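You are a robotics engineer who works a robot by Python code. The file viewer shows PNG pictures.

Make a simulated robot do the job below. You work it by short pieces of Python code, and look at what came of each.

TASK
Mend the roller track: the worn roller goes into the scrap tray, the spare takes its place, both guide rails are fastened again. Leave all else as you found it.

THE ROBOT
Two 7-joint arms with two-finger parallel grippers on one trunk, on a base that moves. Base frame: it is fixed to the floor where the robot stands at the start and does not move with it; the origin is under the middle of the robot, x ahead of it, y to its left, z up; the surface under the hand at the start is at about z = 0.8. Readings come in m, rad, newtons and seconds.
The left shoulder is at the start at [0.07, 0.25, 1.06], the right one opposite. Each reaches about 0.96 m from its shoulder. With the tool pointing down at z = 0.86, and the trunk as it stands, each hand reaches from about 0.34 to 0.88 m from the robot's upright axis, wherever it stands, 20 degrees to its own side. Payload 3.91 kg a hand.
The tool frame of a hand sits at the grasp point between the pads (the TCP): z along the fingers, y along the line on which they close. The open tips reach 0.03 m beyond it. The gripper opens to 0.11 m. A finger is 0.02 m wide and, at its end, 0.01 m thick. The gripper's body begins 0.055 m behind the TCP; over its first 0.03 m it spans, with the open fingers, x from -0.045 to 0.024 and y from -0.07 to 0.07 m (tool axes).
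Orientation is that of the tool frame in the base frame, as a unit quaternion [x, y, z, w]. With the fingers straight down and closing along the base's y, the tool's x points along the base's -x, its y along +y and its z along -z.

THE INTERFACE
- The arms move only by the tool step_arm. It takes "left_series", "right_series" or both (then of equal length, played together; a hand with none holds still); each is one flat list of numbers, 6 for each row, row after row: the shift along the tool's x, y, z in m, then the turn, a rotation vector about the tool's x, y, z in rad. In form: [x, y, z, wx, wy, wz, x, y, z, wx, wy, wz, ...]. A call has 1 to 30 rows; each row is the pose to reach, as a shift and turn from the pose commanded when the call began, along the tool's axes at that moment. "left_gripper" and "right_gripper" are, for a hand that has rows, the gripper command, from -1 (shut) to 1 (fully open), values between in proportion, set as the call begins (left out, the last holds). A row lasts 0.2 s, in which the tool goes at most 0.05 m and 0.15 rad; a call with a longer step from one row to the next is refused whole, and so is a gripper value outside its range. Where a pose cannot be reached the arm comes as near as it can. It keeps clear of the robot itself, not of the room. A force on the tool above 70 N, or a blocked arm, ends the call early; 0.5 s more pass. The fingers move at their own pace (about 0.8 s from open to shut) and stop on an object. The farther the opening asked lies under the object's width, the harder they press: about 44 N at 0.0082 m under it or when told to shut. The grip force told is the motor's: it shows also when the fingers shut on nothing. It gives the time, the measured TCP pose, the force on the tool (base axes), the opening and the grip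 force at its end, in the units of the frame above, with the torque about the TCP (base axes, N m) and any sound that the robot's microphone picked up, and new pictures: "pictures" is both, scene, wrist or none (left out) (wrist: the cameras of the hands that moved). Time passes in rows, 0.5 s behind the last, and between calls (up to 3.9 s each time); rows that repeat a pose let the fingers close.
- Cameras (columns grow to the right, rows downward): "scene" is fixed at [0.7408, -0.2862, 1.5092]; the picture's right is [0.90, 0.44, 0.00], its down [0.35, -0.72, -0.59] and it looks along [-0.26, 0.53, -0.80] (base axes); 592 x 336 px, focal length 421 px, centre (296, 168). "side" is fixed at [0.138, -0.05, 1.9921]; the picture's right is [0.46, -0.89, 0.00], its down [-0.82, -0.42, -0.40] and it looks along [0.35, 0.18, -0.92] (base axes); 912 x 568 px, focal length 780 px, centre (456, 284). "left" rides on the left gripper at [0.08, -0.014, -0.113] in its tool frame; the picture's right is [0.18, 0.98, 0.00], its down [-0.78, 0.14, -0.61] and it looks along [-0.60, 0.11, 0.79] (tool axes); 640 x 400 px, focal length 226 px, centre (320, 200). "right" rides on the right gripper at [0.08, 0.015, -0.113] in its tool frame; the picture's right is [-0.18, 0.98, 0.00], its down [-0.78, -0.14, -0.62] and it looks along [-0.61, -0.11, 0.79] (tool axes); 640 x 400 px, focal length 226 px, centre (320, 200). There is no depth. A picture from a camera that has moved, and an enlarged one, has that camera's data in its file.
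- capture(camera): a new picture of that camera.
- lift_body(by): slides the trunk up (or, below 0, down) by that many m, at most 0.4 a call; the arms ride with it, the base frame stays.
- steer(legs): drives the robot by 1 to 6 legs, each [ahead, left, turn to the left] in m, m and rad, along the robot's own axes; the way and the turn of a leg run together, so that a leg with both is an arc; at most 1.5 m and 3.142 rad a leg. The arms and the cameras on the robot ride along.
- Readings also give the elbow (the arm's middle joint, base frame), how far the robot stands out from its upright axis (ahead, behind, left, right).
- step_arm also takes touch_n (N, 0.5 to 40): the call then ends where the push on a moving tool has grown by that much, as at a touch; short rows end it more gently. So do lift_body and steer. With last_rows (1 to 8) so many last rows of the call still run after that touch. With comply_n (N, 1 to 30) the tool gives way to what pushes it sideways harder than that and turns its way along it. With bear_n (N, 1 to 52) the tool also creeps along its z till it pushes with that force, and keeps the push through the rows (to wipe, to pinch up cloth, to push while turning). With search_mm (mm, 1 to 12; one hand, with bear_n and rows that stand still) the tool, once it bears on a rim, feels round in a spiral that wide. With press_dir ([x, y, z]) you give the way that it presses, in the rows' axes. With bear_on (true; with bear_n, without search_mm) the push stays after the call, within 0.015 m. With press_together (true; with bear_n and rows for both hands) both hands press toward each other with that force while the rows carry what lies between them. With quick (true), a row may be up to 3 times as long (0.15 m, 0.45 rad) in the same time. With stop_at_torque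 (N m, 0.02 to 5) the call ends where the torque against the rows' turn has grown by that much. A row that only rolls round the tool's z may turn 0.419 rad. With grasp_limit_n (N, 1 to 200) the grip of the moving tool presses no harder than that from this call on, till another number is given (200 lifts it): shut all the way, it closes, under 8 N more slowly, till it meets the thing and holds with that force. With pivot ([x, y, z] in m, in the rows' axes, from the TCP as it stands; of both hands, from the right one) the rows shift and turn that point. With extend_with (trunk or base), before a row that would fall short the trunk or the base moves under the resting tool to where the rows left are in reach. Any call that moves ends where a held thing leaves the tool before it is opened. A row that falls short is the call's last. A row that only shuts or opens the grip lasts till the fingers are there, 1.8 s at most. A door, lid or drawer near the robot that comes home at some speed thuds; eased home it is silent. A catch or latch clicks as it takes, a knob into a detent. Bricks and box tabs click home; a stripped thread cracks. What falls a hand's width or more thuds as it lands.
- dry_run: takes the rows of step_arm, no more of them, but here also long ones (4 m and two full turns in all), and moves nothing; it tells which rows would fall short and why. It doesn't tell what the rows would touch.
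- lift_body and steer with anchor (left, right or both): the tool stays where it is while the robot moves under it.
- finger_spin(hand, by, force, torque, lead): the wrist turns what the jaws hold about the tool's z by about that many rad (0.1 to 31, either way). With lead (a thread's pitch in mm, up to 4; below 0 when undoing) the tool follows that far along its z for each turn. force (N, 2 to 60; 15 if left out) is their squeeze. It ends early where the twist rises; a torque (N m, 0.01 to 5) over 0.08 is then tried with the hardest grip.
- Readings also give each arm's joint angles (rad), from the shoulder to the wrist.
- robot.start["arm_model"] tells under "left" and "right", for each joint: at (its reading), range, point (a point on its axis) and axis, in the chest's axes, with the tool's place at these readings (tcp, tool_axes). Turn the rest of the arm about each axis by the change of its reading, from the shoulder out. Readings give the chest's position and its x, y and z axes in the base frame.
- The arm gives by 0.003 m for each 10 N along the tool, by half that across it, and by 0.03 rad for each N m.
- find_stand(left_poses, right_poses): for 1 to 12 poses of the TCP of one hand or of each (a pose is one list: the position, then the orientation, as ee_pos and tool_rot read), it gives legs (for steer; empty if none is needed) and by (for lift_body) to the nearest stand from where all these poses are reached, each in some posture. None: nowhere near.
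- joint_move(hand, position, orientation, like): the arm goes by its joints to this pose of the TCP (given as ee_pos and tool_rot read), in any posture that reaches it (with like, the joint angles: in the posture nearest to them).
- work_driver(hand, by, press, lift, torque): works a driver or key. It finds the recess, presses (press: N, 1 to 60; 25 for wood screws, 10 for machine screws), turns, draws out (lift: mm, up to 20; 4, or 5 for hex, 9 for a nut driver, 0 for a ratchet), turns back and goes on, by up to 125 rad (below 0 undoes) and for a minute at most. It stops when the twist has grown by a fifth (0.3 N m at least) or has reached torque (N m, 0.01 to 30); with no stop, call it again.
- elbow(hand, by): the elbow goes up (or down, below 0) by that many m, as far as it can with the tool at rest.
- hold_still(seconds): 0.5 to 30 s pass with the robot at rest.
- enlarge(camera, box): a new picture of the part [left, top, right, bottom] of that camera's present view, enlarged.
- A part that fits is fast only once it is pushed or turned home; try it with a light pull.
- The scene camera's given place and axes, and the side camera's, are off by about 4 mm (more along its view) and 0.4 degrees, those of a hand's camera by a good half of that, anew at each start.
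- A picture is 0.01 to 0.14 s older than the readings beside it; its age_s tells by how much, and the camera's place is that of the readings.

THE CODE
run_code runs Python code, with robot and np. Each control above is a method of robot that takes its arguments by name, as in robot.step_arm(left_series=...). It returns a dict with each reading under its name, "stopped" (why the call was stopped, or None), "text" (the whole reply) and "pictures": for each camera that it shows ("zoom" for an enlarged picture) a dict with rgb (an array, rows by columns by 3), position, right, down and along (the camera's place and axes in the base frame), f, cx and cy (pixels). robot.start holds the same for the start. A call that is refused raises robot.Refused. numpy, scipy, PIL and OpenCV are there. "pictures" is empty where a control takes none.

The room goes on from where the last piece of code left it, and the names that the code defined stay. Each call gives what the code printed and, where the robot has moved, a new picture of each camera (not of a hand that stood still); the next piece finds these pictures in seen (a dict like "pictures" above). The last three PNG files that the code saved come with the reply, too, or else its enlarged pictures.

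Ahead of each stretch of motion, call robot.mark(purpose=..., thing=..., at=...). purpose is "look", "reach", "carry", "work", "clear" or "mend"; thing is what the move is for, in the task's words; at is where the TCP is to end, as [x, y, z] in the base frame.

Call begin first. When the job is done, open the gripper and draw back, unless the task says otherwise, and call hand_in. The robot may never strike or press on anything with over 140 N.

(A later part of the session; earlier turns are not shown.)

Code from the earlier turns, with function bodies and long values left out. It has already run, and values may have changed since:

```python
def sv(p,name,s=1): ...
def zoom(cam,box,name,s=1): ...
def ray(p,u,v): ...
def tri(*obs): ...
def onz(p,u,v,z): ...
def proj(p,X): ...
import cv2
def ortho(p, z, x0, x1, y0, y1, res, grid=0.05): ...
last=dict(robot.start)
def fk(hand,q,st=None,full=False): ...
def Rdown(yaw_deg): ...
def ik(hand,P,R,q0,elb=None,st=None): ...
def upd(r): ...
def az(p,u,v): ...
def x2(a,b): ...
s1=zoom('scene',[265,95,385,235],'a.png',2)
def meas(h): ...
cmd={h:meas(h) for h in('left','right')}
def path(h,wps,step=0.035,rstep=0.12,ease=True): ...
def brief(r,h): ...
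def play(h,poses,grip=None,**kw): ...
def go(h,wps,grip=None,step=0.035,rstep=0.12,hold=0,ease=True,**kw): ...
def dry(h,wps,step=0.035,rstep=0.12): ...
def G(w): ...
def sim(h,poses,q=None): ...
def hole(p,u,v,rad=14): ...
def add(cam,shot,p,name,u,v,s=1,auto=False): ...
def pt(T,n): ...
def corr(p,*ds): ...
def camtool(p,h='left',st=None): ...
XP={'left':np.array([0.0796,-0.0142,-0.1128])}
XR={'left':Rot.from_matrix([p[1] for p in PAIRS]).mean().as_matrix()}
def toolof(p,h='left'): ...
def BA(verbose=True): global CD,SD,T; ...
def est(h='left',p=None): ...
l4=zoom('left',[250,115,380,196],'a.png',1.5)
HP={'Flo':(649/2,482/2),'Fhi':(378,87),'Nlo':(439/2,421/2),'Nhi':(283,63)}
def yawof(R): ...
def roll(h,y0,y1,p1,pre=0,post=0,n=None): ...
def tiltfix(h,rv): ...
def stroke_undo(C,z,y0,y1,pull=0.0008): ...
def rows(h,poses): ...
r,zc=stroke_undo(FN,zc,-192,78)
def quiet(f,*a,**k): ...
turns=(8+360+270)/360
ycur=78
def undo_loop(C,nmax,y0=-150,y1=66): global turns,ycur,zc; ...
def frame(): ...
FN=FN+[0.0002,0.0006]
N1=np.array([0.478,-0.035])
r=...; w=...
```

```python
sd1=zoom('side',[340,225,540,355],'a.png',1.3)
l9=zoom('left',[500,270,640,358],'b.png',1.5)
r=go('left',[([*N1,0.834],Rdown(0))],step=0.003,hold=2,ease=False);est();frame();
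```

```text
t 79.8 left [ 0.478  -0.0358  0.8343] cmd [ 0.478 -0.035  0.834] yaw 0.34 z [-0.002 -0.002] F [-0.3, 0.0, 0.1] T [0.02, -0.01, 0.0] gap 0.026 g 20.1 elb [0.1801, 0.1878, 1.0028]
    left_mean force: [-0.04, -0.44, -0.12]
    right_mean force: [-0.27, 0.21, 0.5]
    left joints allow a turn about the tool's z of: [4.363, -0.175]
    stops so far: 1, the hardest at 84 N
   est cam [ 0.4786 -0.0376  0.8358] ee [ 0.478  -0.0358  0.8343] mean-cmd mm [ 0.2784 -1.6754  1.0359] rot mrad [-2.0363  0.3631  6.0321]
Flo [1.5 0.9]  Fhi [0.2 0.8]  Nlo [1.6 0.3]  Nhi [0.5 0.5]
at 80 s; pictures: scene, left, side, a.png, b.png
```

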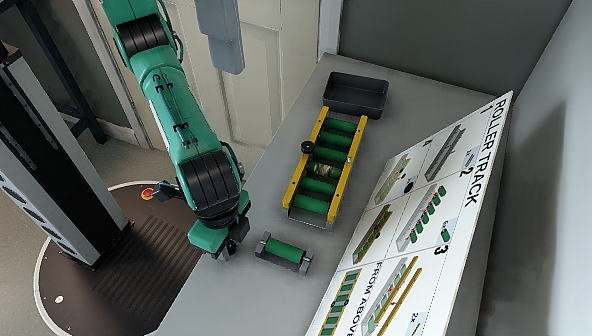

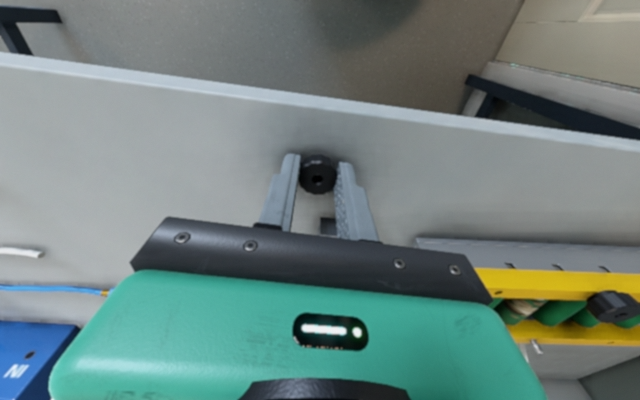

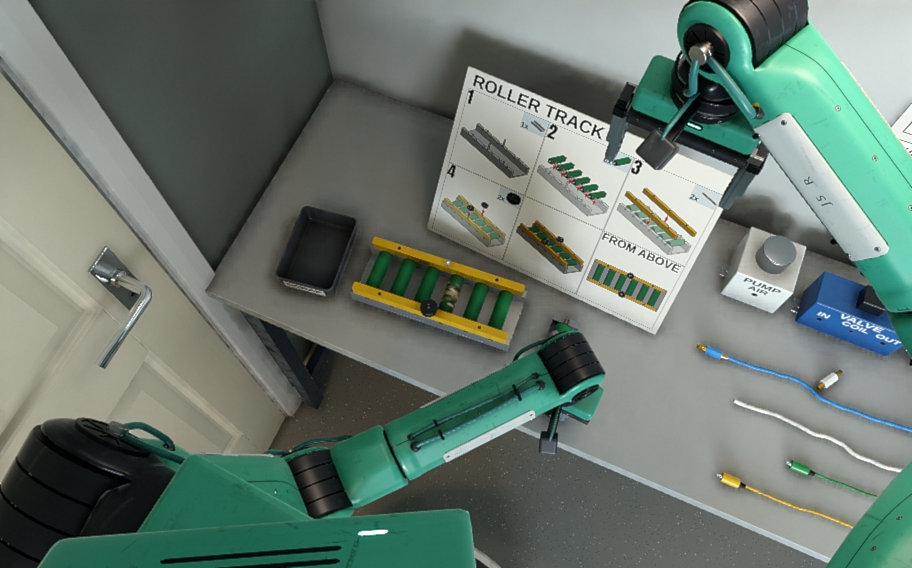

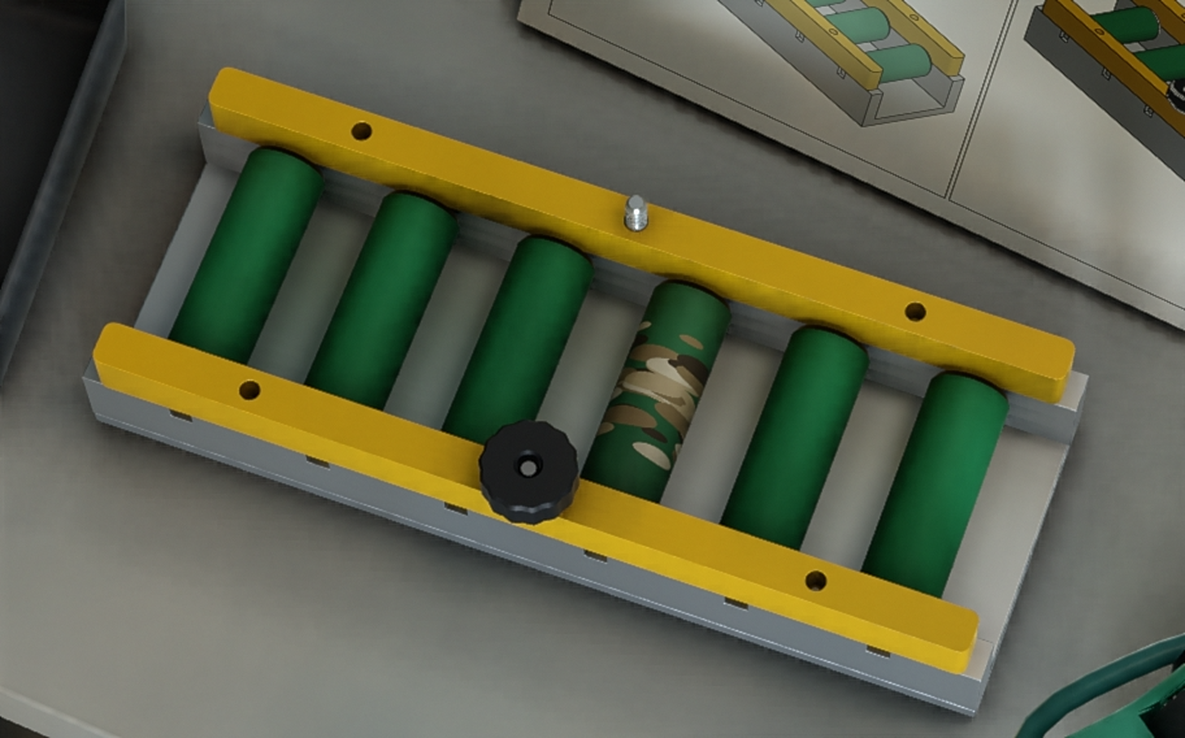

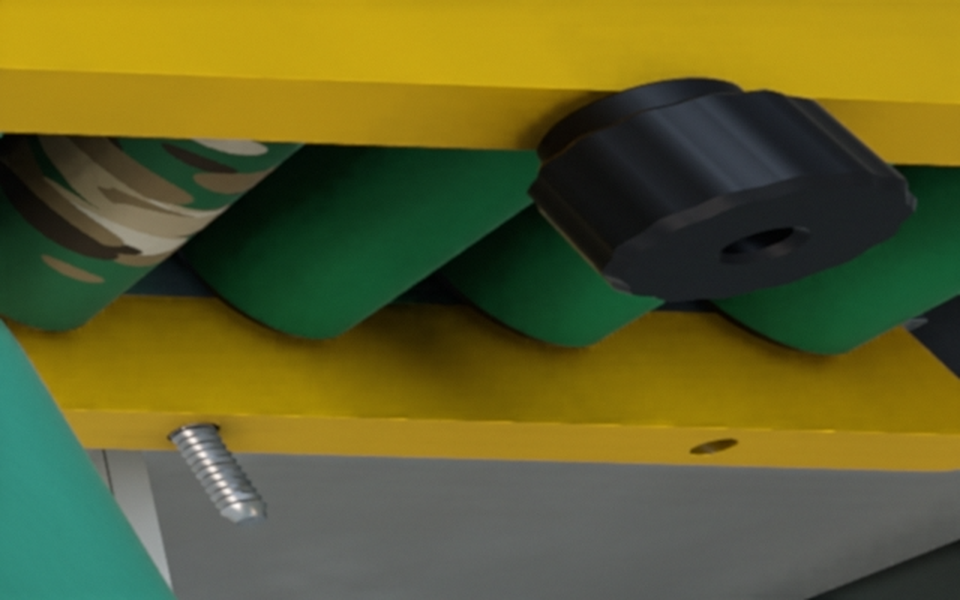

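```python
def settle(h,dmax,step=0.002,thr=1.2):
    p,R=cmd[h];z0=p[2]
    while z0-cmd[h][0][2]<dmax-1e-6:
        p=cmd[h][0]-[0,0,step]
        r=play(h,[(p,R)]*3)
        if r[h+'_mean force'][2]>thr: return r
    return r
r=settle('left',0.008,0.0025);est()
l8=zoom('left',[250,115,380,196],'a.png',1.5)
```

```text
t 80.5 left [ 0.4784 -0.0368  0.832 ] cmd [ 0.478  -0.035   0.8315] yaw 0.34 z [-0.002 -0.002] F [0.2, 0.3, 0.6] T [-0.02, 0.02, 0.01] gap 0.026 g 20.7 elb [0.1801, 0.1874, 1.0044]
    left_mean force: [0.04, -0.09, 0.39]
    right_mean force: [-0.35, 0.0, -0.16]
    left joints allow a turn about the tool's z of: [4.363, -0.175]
    stops so far: 1, the hardest at 84 N
t 81.2 left [ 0.4785 -0.0367  0.8319] cmd [ 0.478 -0.035  0.829] yaw 0.34 z [-0.004 -0.002] F [-1.8, 0.7, 4.1] T [0.02, 0.08, 0.0] gap 0.026 g 20.5 elb [0.1794, 0.1897, 1.0072]
    left_mean force: [-0.71, 0.0, 4.4]
    right_mean force: [-0.05, 0.13, 0.11]
    left joints allow a turn about the tool's z of: [4.363, -0.175]
    stops so far: 1, the hardest at 84 N
   est cam [ 0.4772 -0.0384  0.8327] ee [ 0.4785 -0.0367  0.8319] mean-cmd mm [-0.1552 -2.5334  3.3035] rot mrad [-1.6938  2.4587  6.7098]
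at 81 s; pictures: scene, side, a.png
```

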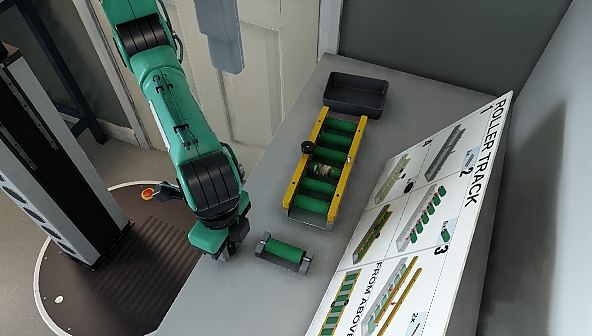

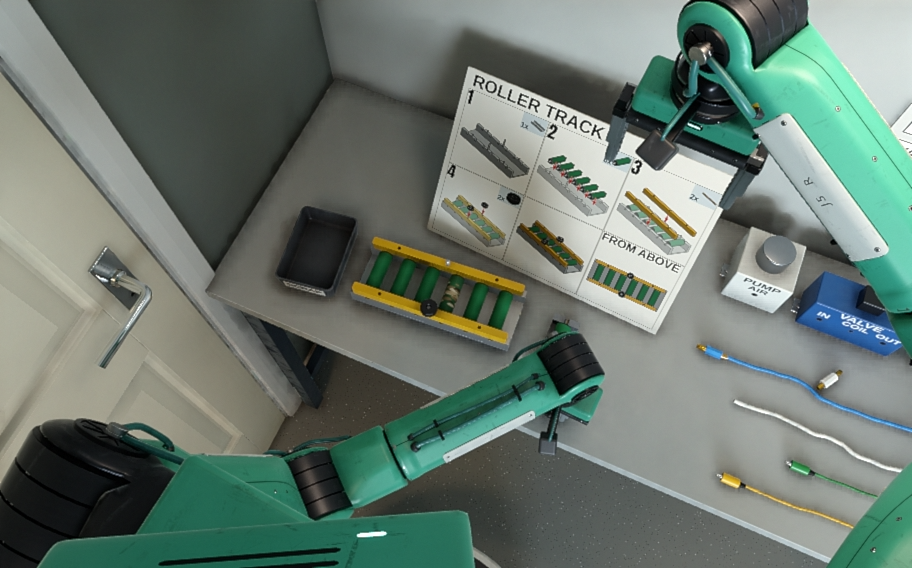

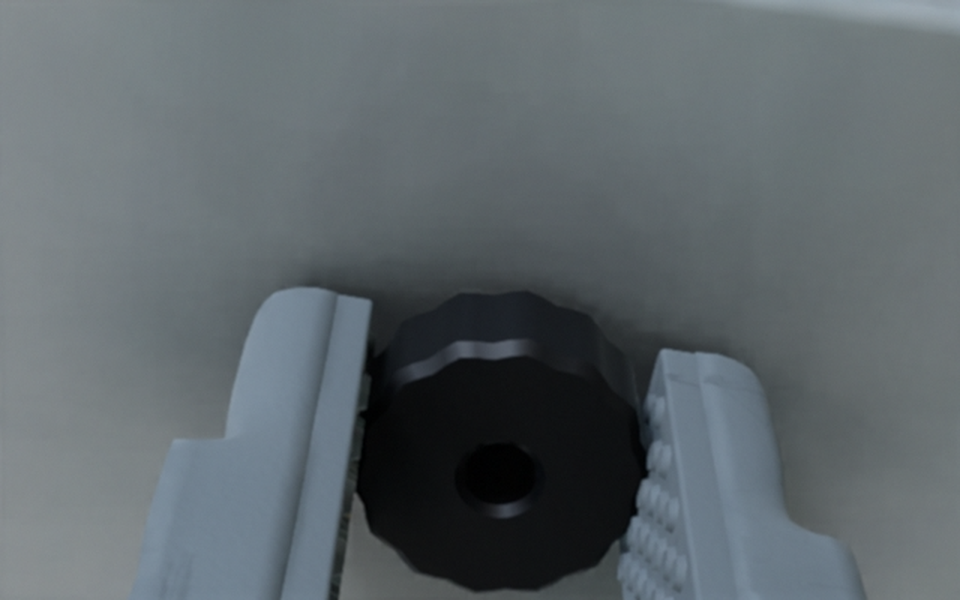

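```python
def posfix(h,d): cmd[h]=(cmd[h][0]+np.array(d)/1000,cmd[h][1])
posfix('left',[0.3,-1.6,0.4]);tiltfix('left',[-1,0.5,5.5])
N1=cmd['left'][0][:2].copy()
NN=np.array([0.5225,0.2003])
robot.mark(purpose='clear',thing='far thumb nut',at=[*N1,0.86])
ps=[(np.array([*N1,0.8315]),Rdown(0))]*3+[(np.array([*N1,0.84]),Rdown(0)),(np.array([*N1,0.86]),Rdown(0))]
keep=cmd['left'];cmd['left']=ps[-1]
ps2=path('left',[([0.485,0.0,0.905],Rdown(-22)),([0.52,0.19,0.915],Rdown(-108)),([*NN,0.903],Rdown(-120))],rstep=0.145)
cmd['left']=keep
t=robot.dry_run(left_series=rows('left',ps+ps2))['text'];print(t)
if 'every row' in t:
    robot.mark(purpose='reach',thing='near thumb nut',at=[*NN,0.903])
    r=play('left',ps+ps2,grip=G(0.038));est();print(r['left_joint angles'])
    l10=zoom('left',[250,115,380,196],'a.png',1.5)
```

```text
every row is in reach
t 86.5 left [0.5213 0.2004 0.9019] cmd [0.5225 0.2003 0.903 ] yaw -120.00 z [-0.0029 -0.0109] F [0.2, 0.0, -0.3] T [-0.01, -0.03, 0.01] gap 0.0381 g 0.1 elb [0.2489, 0.4561, 1.0928]
    left joints allow a turn about the tool's z of: [1.92, -4.014]
    stops so far: 1, the hardest at 84 N
   est cam [0.5227 0.2002 0.9032] ee [0.5213 0.2004 0.9019] mean-cmd mm [-0.5171  0.0005 -0.45  ] rot mrad [-10.7083   3.2019  -0.2569]
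[0.508, 0.581, -0.871, 1.709, 0.756, -1.609, -1.304]
at 87 s; pictures: scene, left, side, a.png
```

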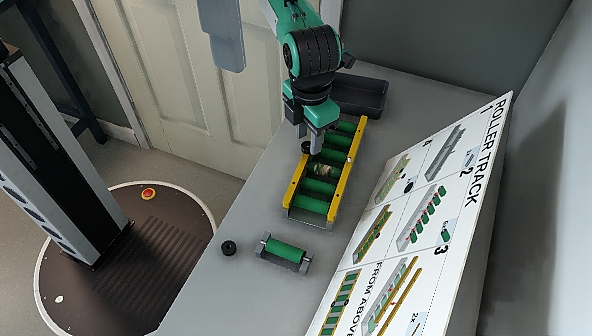

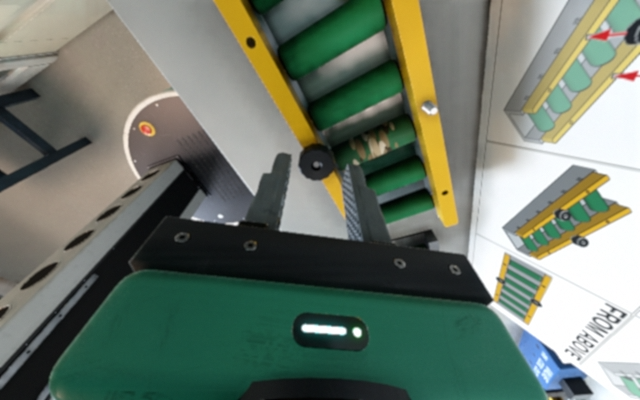

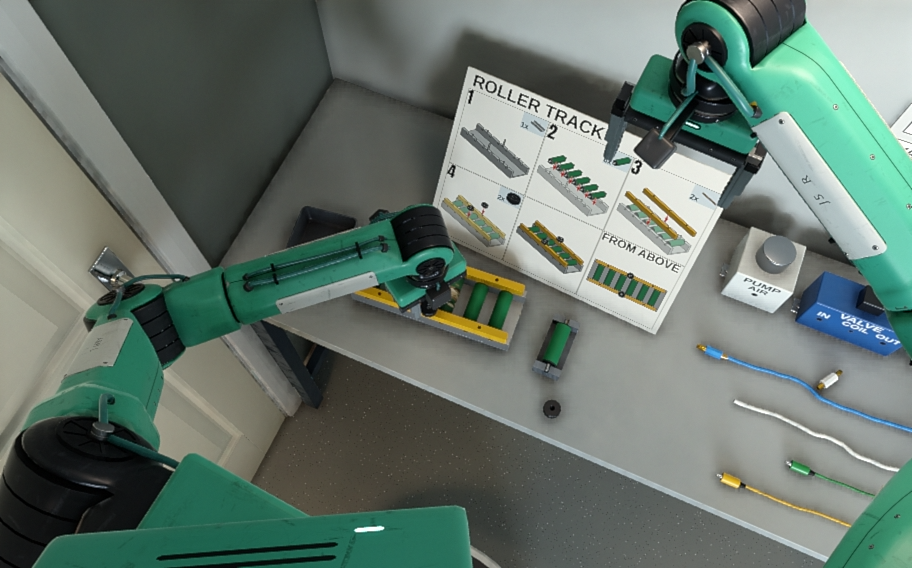

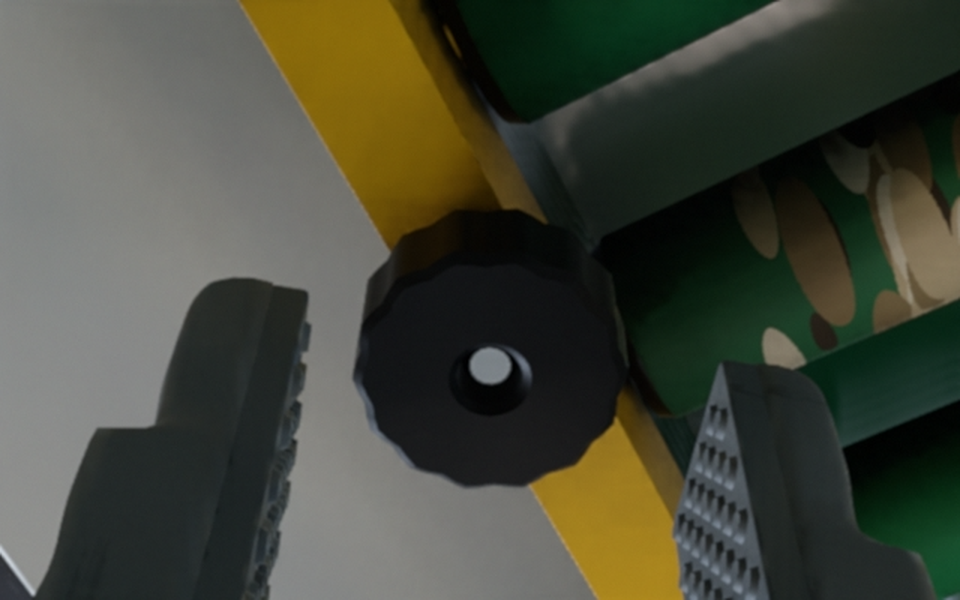

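```python
print(last['stands out'],last['robot x, y, heading'],last['chest position'])
def tcam(p):
    q=dict(p);q.update(position=XP['left'],right=XR['left'][:,0],down=XR['left'][:,1],along=XR['left'][:,2]);return corr(q,CD['left'])
def intool(p,u,v,z):
    o,d=ray(tcam(p),u,v);return o+d*(z-o[2])/d[2]
for nm,u,v,z in(('l4',500,472,0.0178),('held',499,479,0.0172),('l7',486,481,0.0178),('now',490,379,0.0352)): print(nm,intool(l10,u/1.5,v/1.5,z)*1000)
P,R=est();print(P+R@intool(l10,490/1.5,379/1.5,0.0352))
zoom('side',[60,230,220,380],'a.png');zoom('left',[0,0,200,125],'b.png');
```

```text
[0.652, 0.29, 0.544, 0.437] [0.0046, -0.0023, -0.001] [0.0049, 0.0007, 1.3851]
l4 [ 0.0036 -0.0891 17.8   ]
held [-0.3865 -0.1082 17.2   ]
l7 [-1.1977 -1.1933 17.8   ]
now [-0.1964 -1.233  35.2   ]
   est cam [0.5227 0.2002 0.9032] ee [0.5213 0.2004 0.9019] mean-cmd mm [-0.5171  0.0005 -0.45  ] rot mrad [-10.7083   3.2019  -0.2569]
[0.5207 0.2004 0.8674]
at 87 s; pictures: a.png, b.png
```

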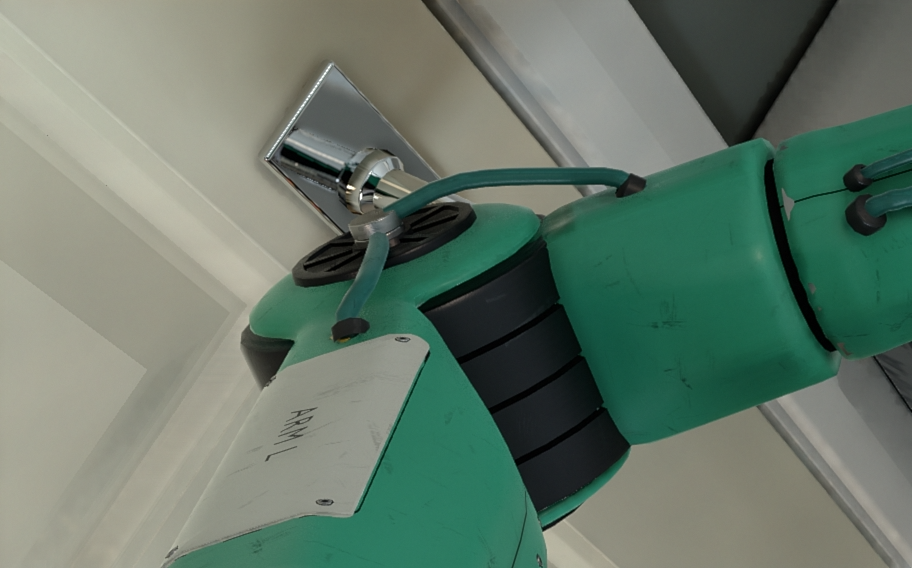

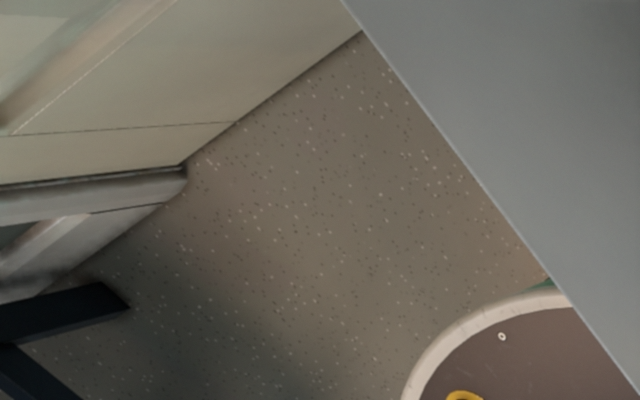

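```python
tiltfix('left',[-3,1,0]);posfix('left',[-0.3,0,-0.2])
NN=np.array([0.5213,0.2005])
robot.mark(purpose='reach',thing='near thumb nut',at=[*NN,0.885])
r=go('left',[([*NN,0.885],Rdown(-85))],rstep=0.145);P,R=est()
l11=zoom('left',[250,115,380,196],'a.png',1.5)
def studtip(p):
    im=cv2.GaussianBlur(p['rgb'].mean(2),(0,0),1.5);sub=im[280:328,308:358];m=sub>(sub.max()+np.median(sub))/2
    n,lab,stt,cen=cv2.connectedComponentsWithStats(m.astype(np.uint8));k=1+np.argmax(stt[1:,4]);return cen[k]+[308.5,280.5]
print(studtip(l4)*1.5,studtip(l11)*1.5)
d=intool(l11,*studtip(l11),0.0207);print(d*1000,R@d*1000,intool(l4,*studtip(l4),0.0207)*1000)
```

```text
t 88.1 left [0.5231 0.2006 0.8844] cmd [0.5213 0.2005 0.885 ] yaw -85.06 z [0.0028 0.0001] F [-0.2, -0.7, 0.4] T [0.0, -0.01, 0.0] gap 0.0381 g 0.1 elb [0.2269, 0.4328, 1.0664]
    left joints allow a turn about the tool's z of: [2.443, -3.316]
    stops so far: 1, the hardest at 84 N
   est cam [0.5228 0.2013 0.8854] ee [0.5231 0.2006 0.8844] mean-cmd mm [ 1.6518  0.4262 -0.1246] rot mrad [-2.4386 -2.8024 -1.0817]
[499.5856 455.6435] [493.383  463.7979]
[-1.0248 -0.5651 20.7   ] [ -0.4168  -1.1202 -20.6986] [-0.0369 -0.1478 20.7   ]
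at 88 s; pictures: scene, left, side, a.png
```

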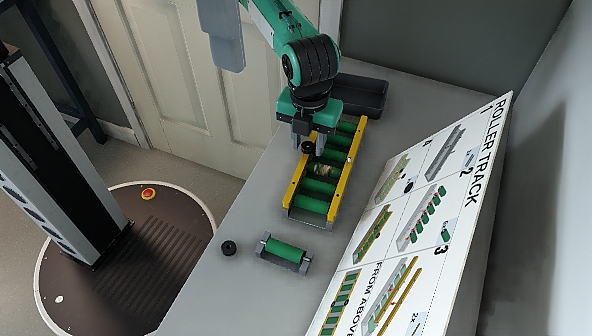

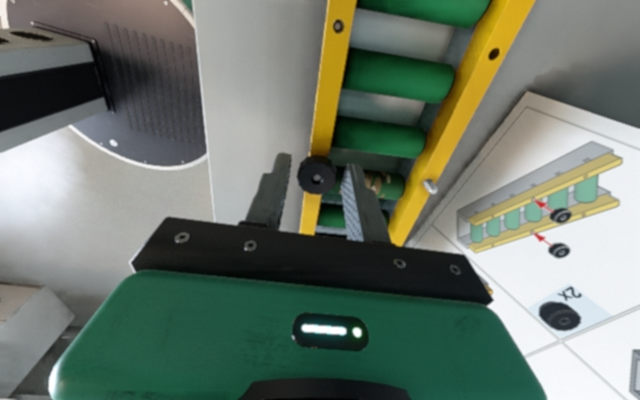

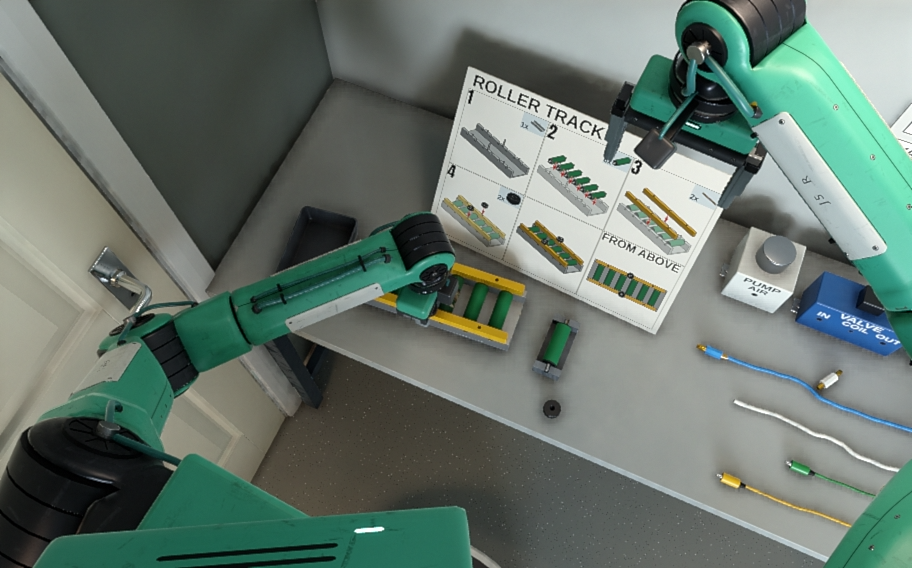

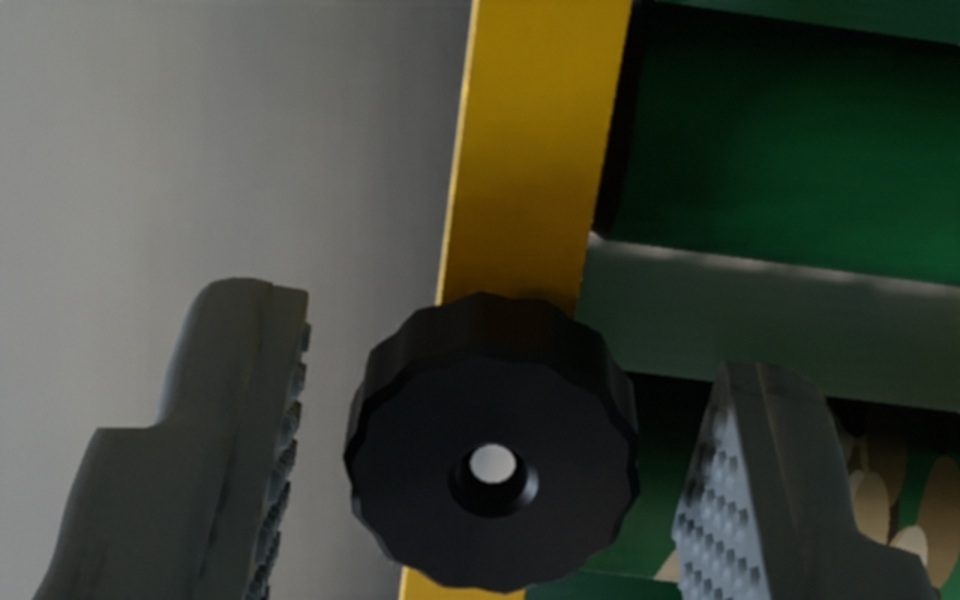

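```python
NN=np.array([0.5211,0.2001]);zc=0.8852;turns=0;ycur=-85
robot.mark(purpose='work',thing='near thumb nut',at=[*NN,0.889])
undo_loop(NN,1,-85,135);print(last['left_elbow'],last['left_joint angles']);frame()
if ycur==135: undo_loop(NN,1,-70,150);print(last['left_elbow'],last['left_joint angles']);frame()
est();l8=zoom('left',[250,115,380,196],'a.png',1.5);s6=zoom('scene',[275,125,339,173],'b.png',2)
```

```text
turns 0.61 z 0.8858 [0.5223, 0.2005, 0.8857] [-0.63, 2.73, -1.96] [0.19, -0.11, -0.03] 0.0261 [0.2269, 0.4328, 1.0664] 92.9
[0.1557, 0.1907, 0.9988] [0.169, -0.154, 0.03, 1.674, -0.161, -1.836, 2.314]
Flo [1.5 0.9]  Fhi [0.2 0.8]  Nlo [1.3 0.4]  Nhi [0.1 1.9]  
t 96.2 left [0.5216 0.1997 0.8858] cmd [0.5211 0.2001 0.8858] yaw -70.46 z [0.0023 0.0033] F [0.9, 0.2, 0.9] T [0.05, -0.01, -0.04] gap 0.037 g 0.1 elb [0.2382, 0.4406, 1.0781]
    left joints allow a turn about the tool's z of: [2.793, -3.665]
    stops so far: 1, the hardest at 84 N

[0.2382, 0.4406, 1.0781] [0.459, 0.543, -0.826, 1.677, 0.688, -1.611, -0.48]
Flo [1.5 0.9]  Fhi [0.2 0.8]  Nlo [1.3 0.4]  Nhi hidden  
   est cam [0.5227 0.1998 0.8867] ee [0.5216 0.1997 0.8858] mean-cmd mm [ 1.0682 -0.3475  0.4221] rot mrad [ 2.4259 -2.101  -9.3706]
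at 96 s; pictures: scene, left, side, a.png, b.png
```

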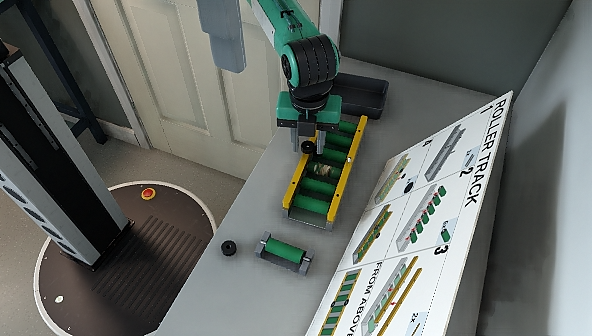

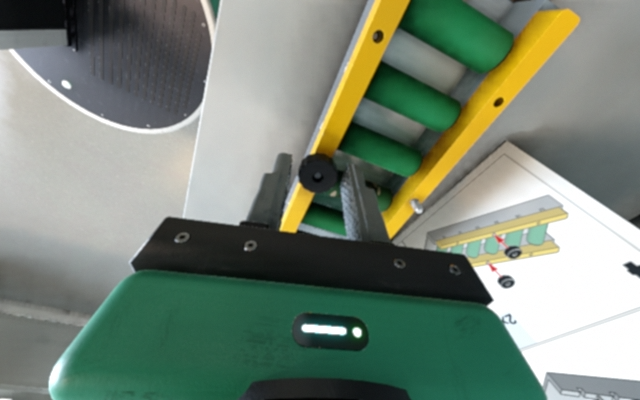

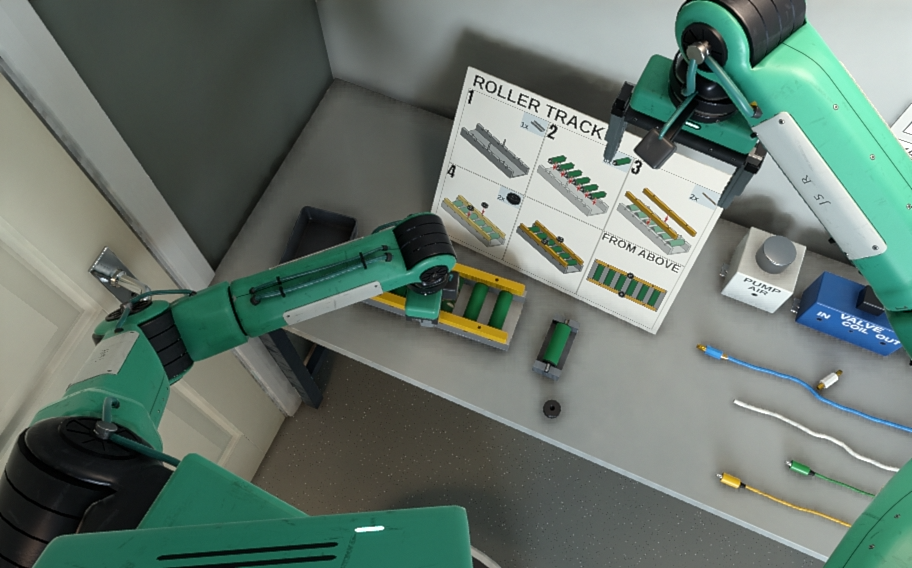

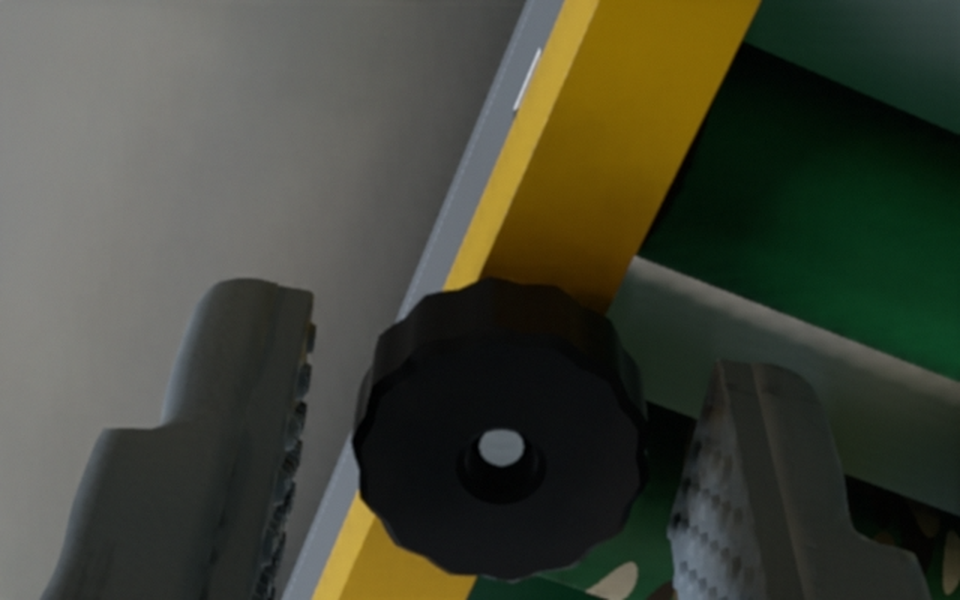

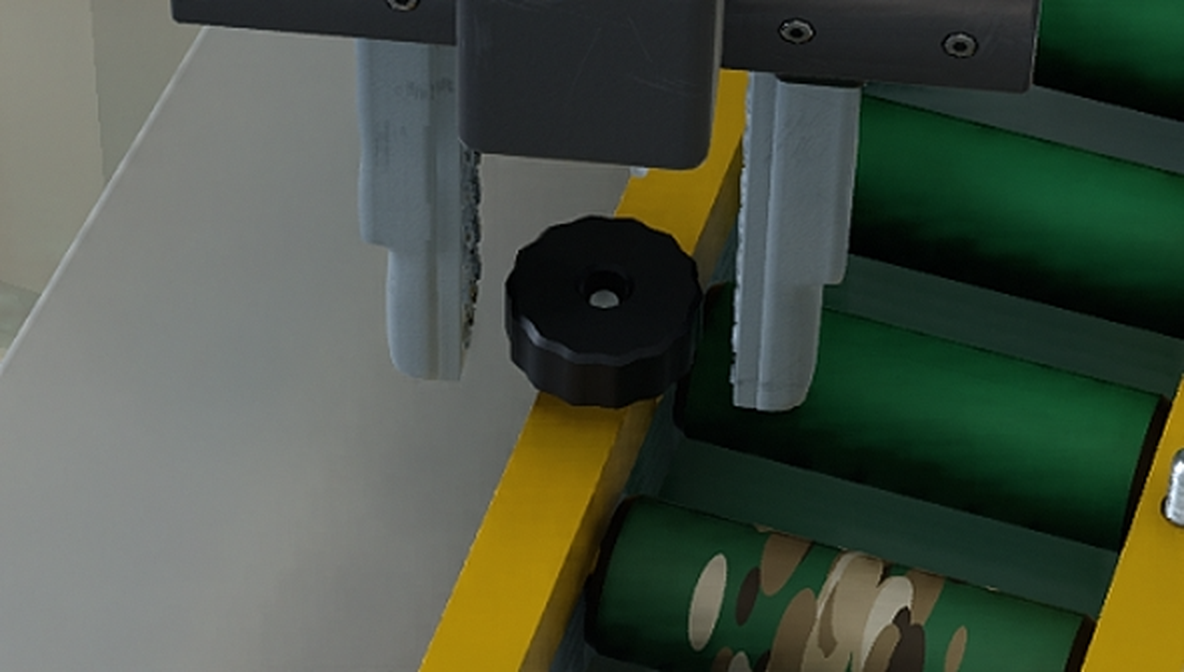

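```python
NN=NN+[0.0,0.0006]
undo_loop(NN,1,-70,150)
if ycur==150: undo_loop(NN,4,-30,150)
frame();est();l8=zoom('left',[250,115,380,196],'a.png',1.5);s6=zoom('scene',[275,125,339,173],'b.png',2)
```

```text
turns 1.22 z 0.8864 [0.521, 0.2012, 0.8856] [-0.64, 2.9, 0.34] [0.05, 0.04, 0.0] 0.0266 [0.2382, 0.4406, 1.0781] 100.8
turns 1.72 z 0.8869 [0.5208, 0.2012, 0.886] [-0.75, 2.84, -1.93] [0.06, -0.01, 0.06] 0.0267 [0.2234, 0.42, 1.0588] 107.9
turns 2.22 z 0.8874 [0.5205, 0.2004, 0.8871] [0.84, 0.89, -2.68] [-0.06, 0.07, -0.01] 0.0264 [0.2229, 0.4238, 1.0598] 115.0
turns 2.72 z 0.8879 [0.52, 0.2004, 0.8881] [-1.67, 3.97, -2.26] [0.21, 0.04, 0.01] 0.0266 [0.2234, 0.4254, 1.0609] 122.1
turns 3.22 z 0.8884 [0.5212, 0.2002, 0.8885] [-0.2, 1.43, 0.13] [0.03, -0.02, 0.02] 0.0261 [0.2228, 0.4232, 1.0601] 130.2
Flo [1.2 1.1]  Fhi [0. 1.]  Nlo [0.9 0.5]  Nhi [-2.4  4. ]  
   est cam [0.5225 0.1995 0.8895] ee [0.5212 0.2002 0.8885] mean-cmd mm [ 0.7544 -0.8473 -0.4177] rot mrad [ 3.9679 -3.3269 -0.0248]
at 130 s; pictures: scene, left, side, a.png, b.png
```

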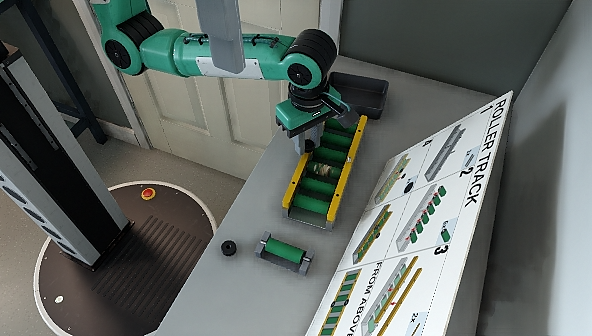

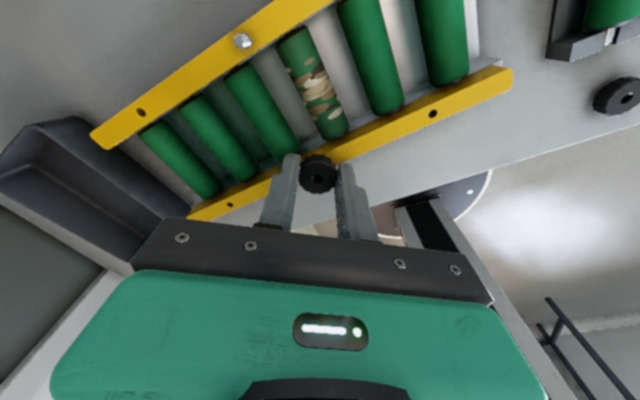

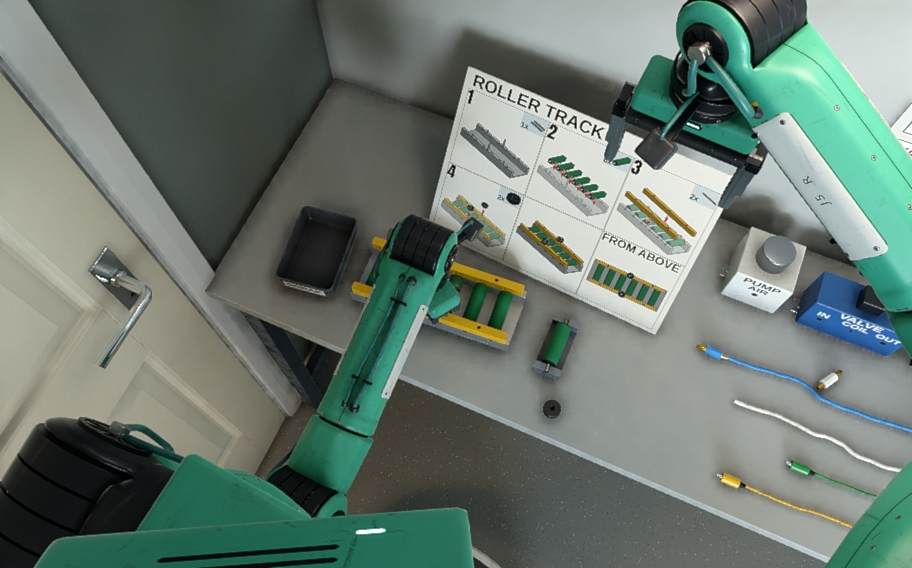

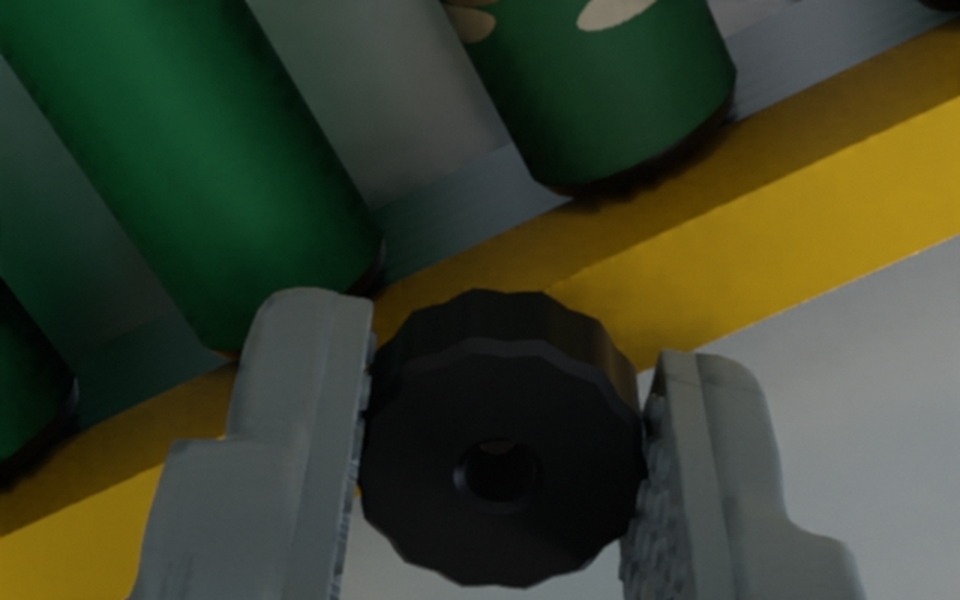

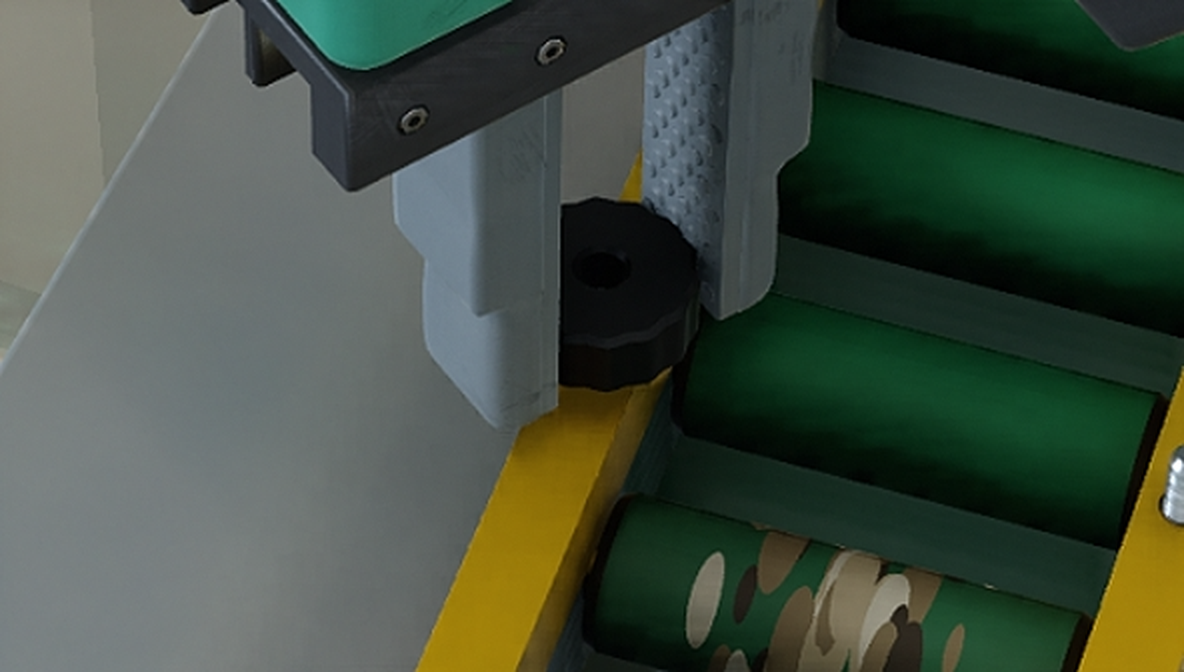

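```python
NN=NN+[0,0.0003]
N2=np.array([0.476,0.022])
robot.mark(purpose='carry',thing='near thumb nut',at=[*N2,0.832])
r=go('left',[([*NN,0.8935],Rdown(150),0.002)],ease=False)
if r['left_contact_force'][2]>-3.5:
    w=[([*NN,0.903],Rdown(150),0.005),([*NN,0.909],Rdown(150),0.008),([0.485,0.15,0.909],Rdown(132)),([*N2,0.865],Rdown(97)),([*N2,0.838],Rdown(97),0.014),([*N2,0.8312],Rdown(97),0.004)]
    ps=path('left',w);ps+=ps[-1:]*2;t=robot.dry_run(left_series=rows('left',ps))['text'];print(t)
    qs=sim('left',ps);print('pred elbow',fk('left',qs[-1],full=True)[2][3])
    if 'every row' in t:
        r=play('left',ps);est();frame()
        l8=zoom('left',[250,115,380,196],'a.png',1.5);sd2=zoom('side',[340,225,540,355],'b.png',1.3)
```

```text
t 131.2 left [0.5212 0.1998 0.8938] cmd [0.5211 0.201  0.8935] yaw 149.98 z [0.0049 0.0028] F [-0.9, 0.5, -0.8] T [0.07, 0.01, -0.02] gap 0.0261 g 21.6 elb [0.1597, 0.1904, 1.0023]
    left joints allow a turn about the tool's z of: [6.283, 0.0]
    stops so far: 1, the hardest at 84 N
every row is in reach
pred elbow [0.1417 0.1802 0.9983]
t 134.7 left [0.4769 0.0208 0.8321] cmd [0.476  0.022  0.8312] yaw 97.13 z [0.0013 0.0015] F [1.0, 0.1, 2.0] T [0.04, -0.01, 0.01] gap 0.0261 g 21.4 elb [0.1384, 0.1773, 0.9971]
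    left_mean force: [0.04, 0.81, 2.13]
    right_mean force: [-0.02, 0.16, -0.16]
    left joints allow a turn about the tool's z of: [6.109, 0.0]
    stops so far: 1, the hardest at 84 N
   est cam [0.4778 0.0199 0.8321] ee [0.4769 0.0208 0.8321] mean-cmd mm [ 1.3442 -1.6259  0.9009] rot mrad [ 2.7616 -0.8709  2.8578]
Flo [1.2 1.1]  Fhi [0. 1.]  Nlo [0.9 0.5]  Nhi [0.4 0.7]
at 135 s; pictures: scene, left, side, a.png, b.png
```

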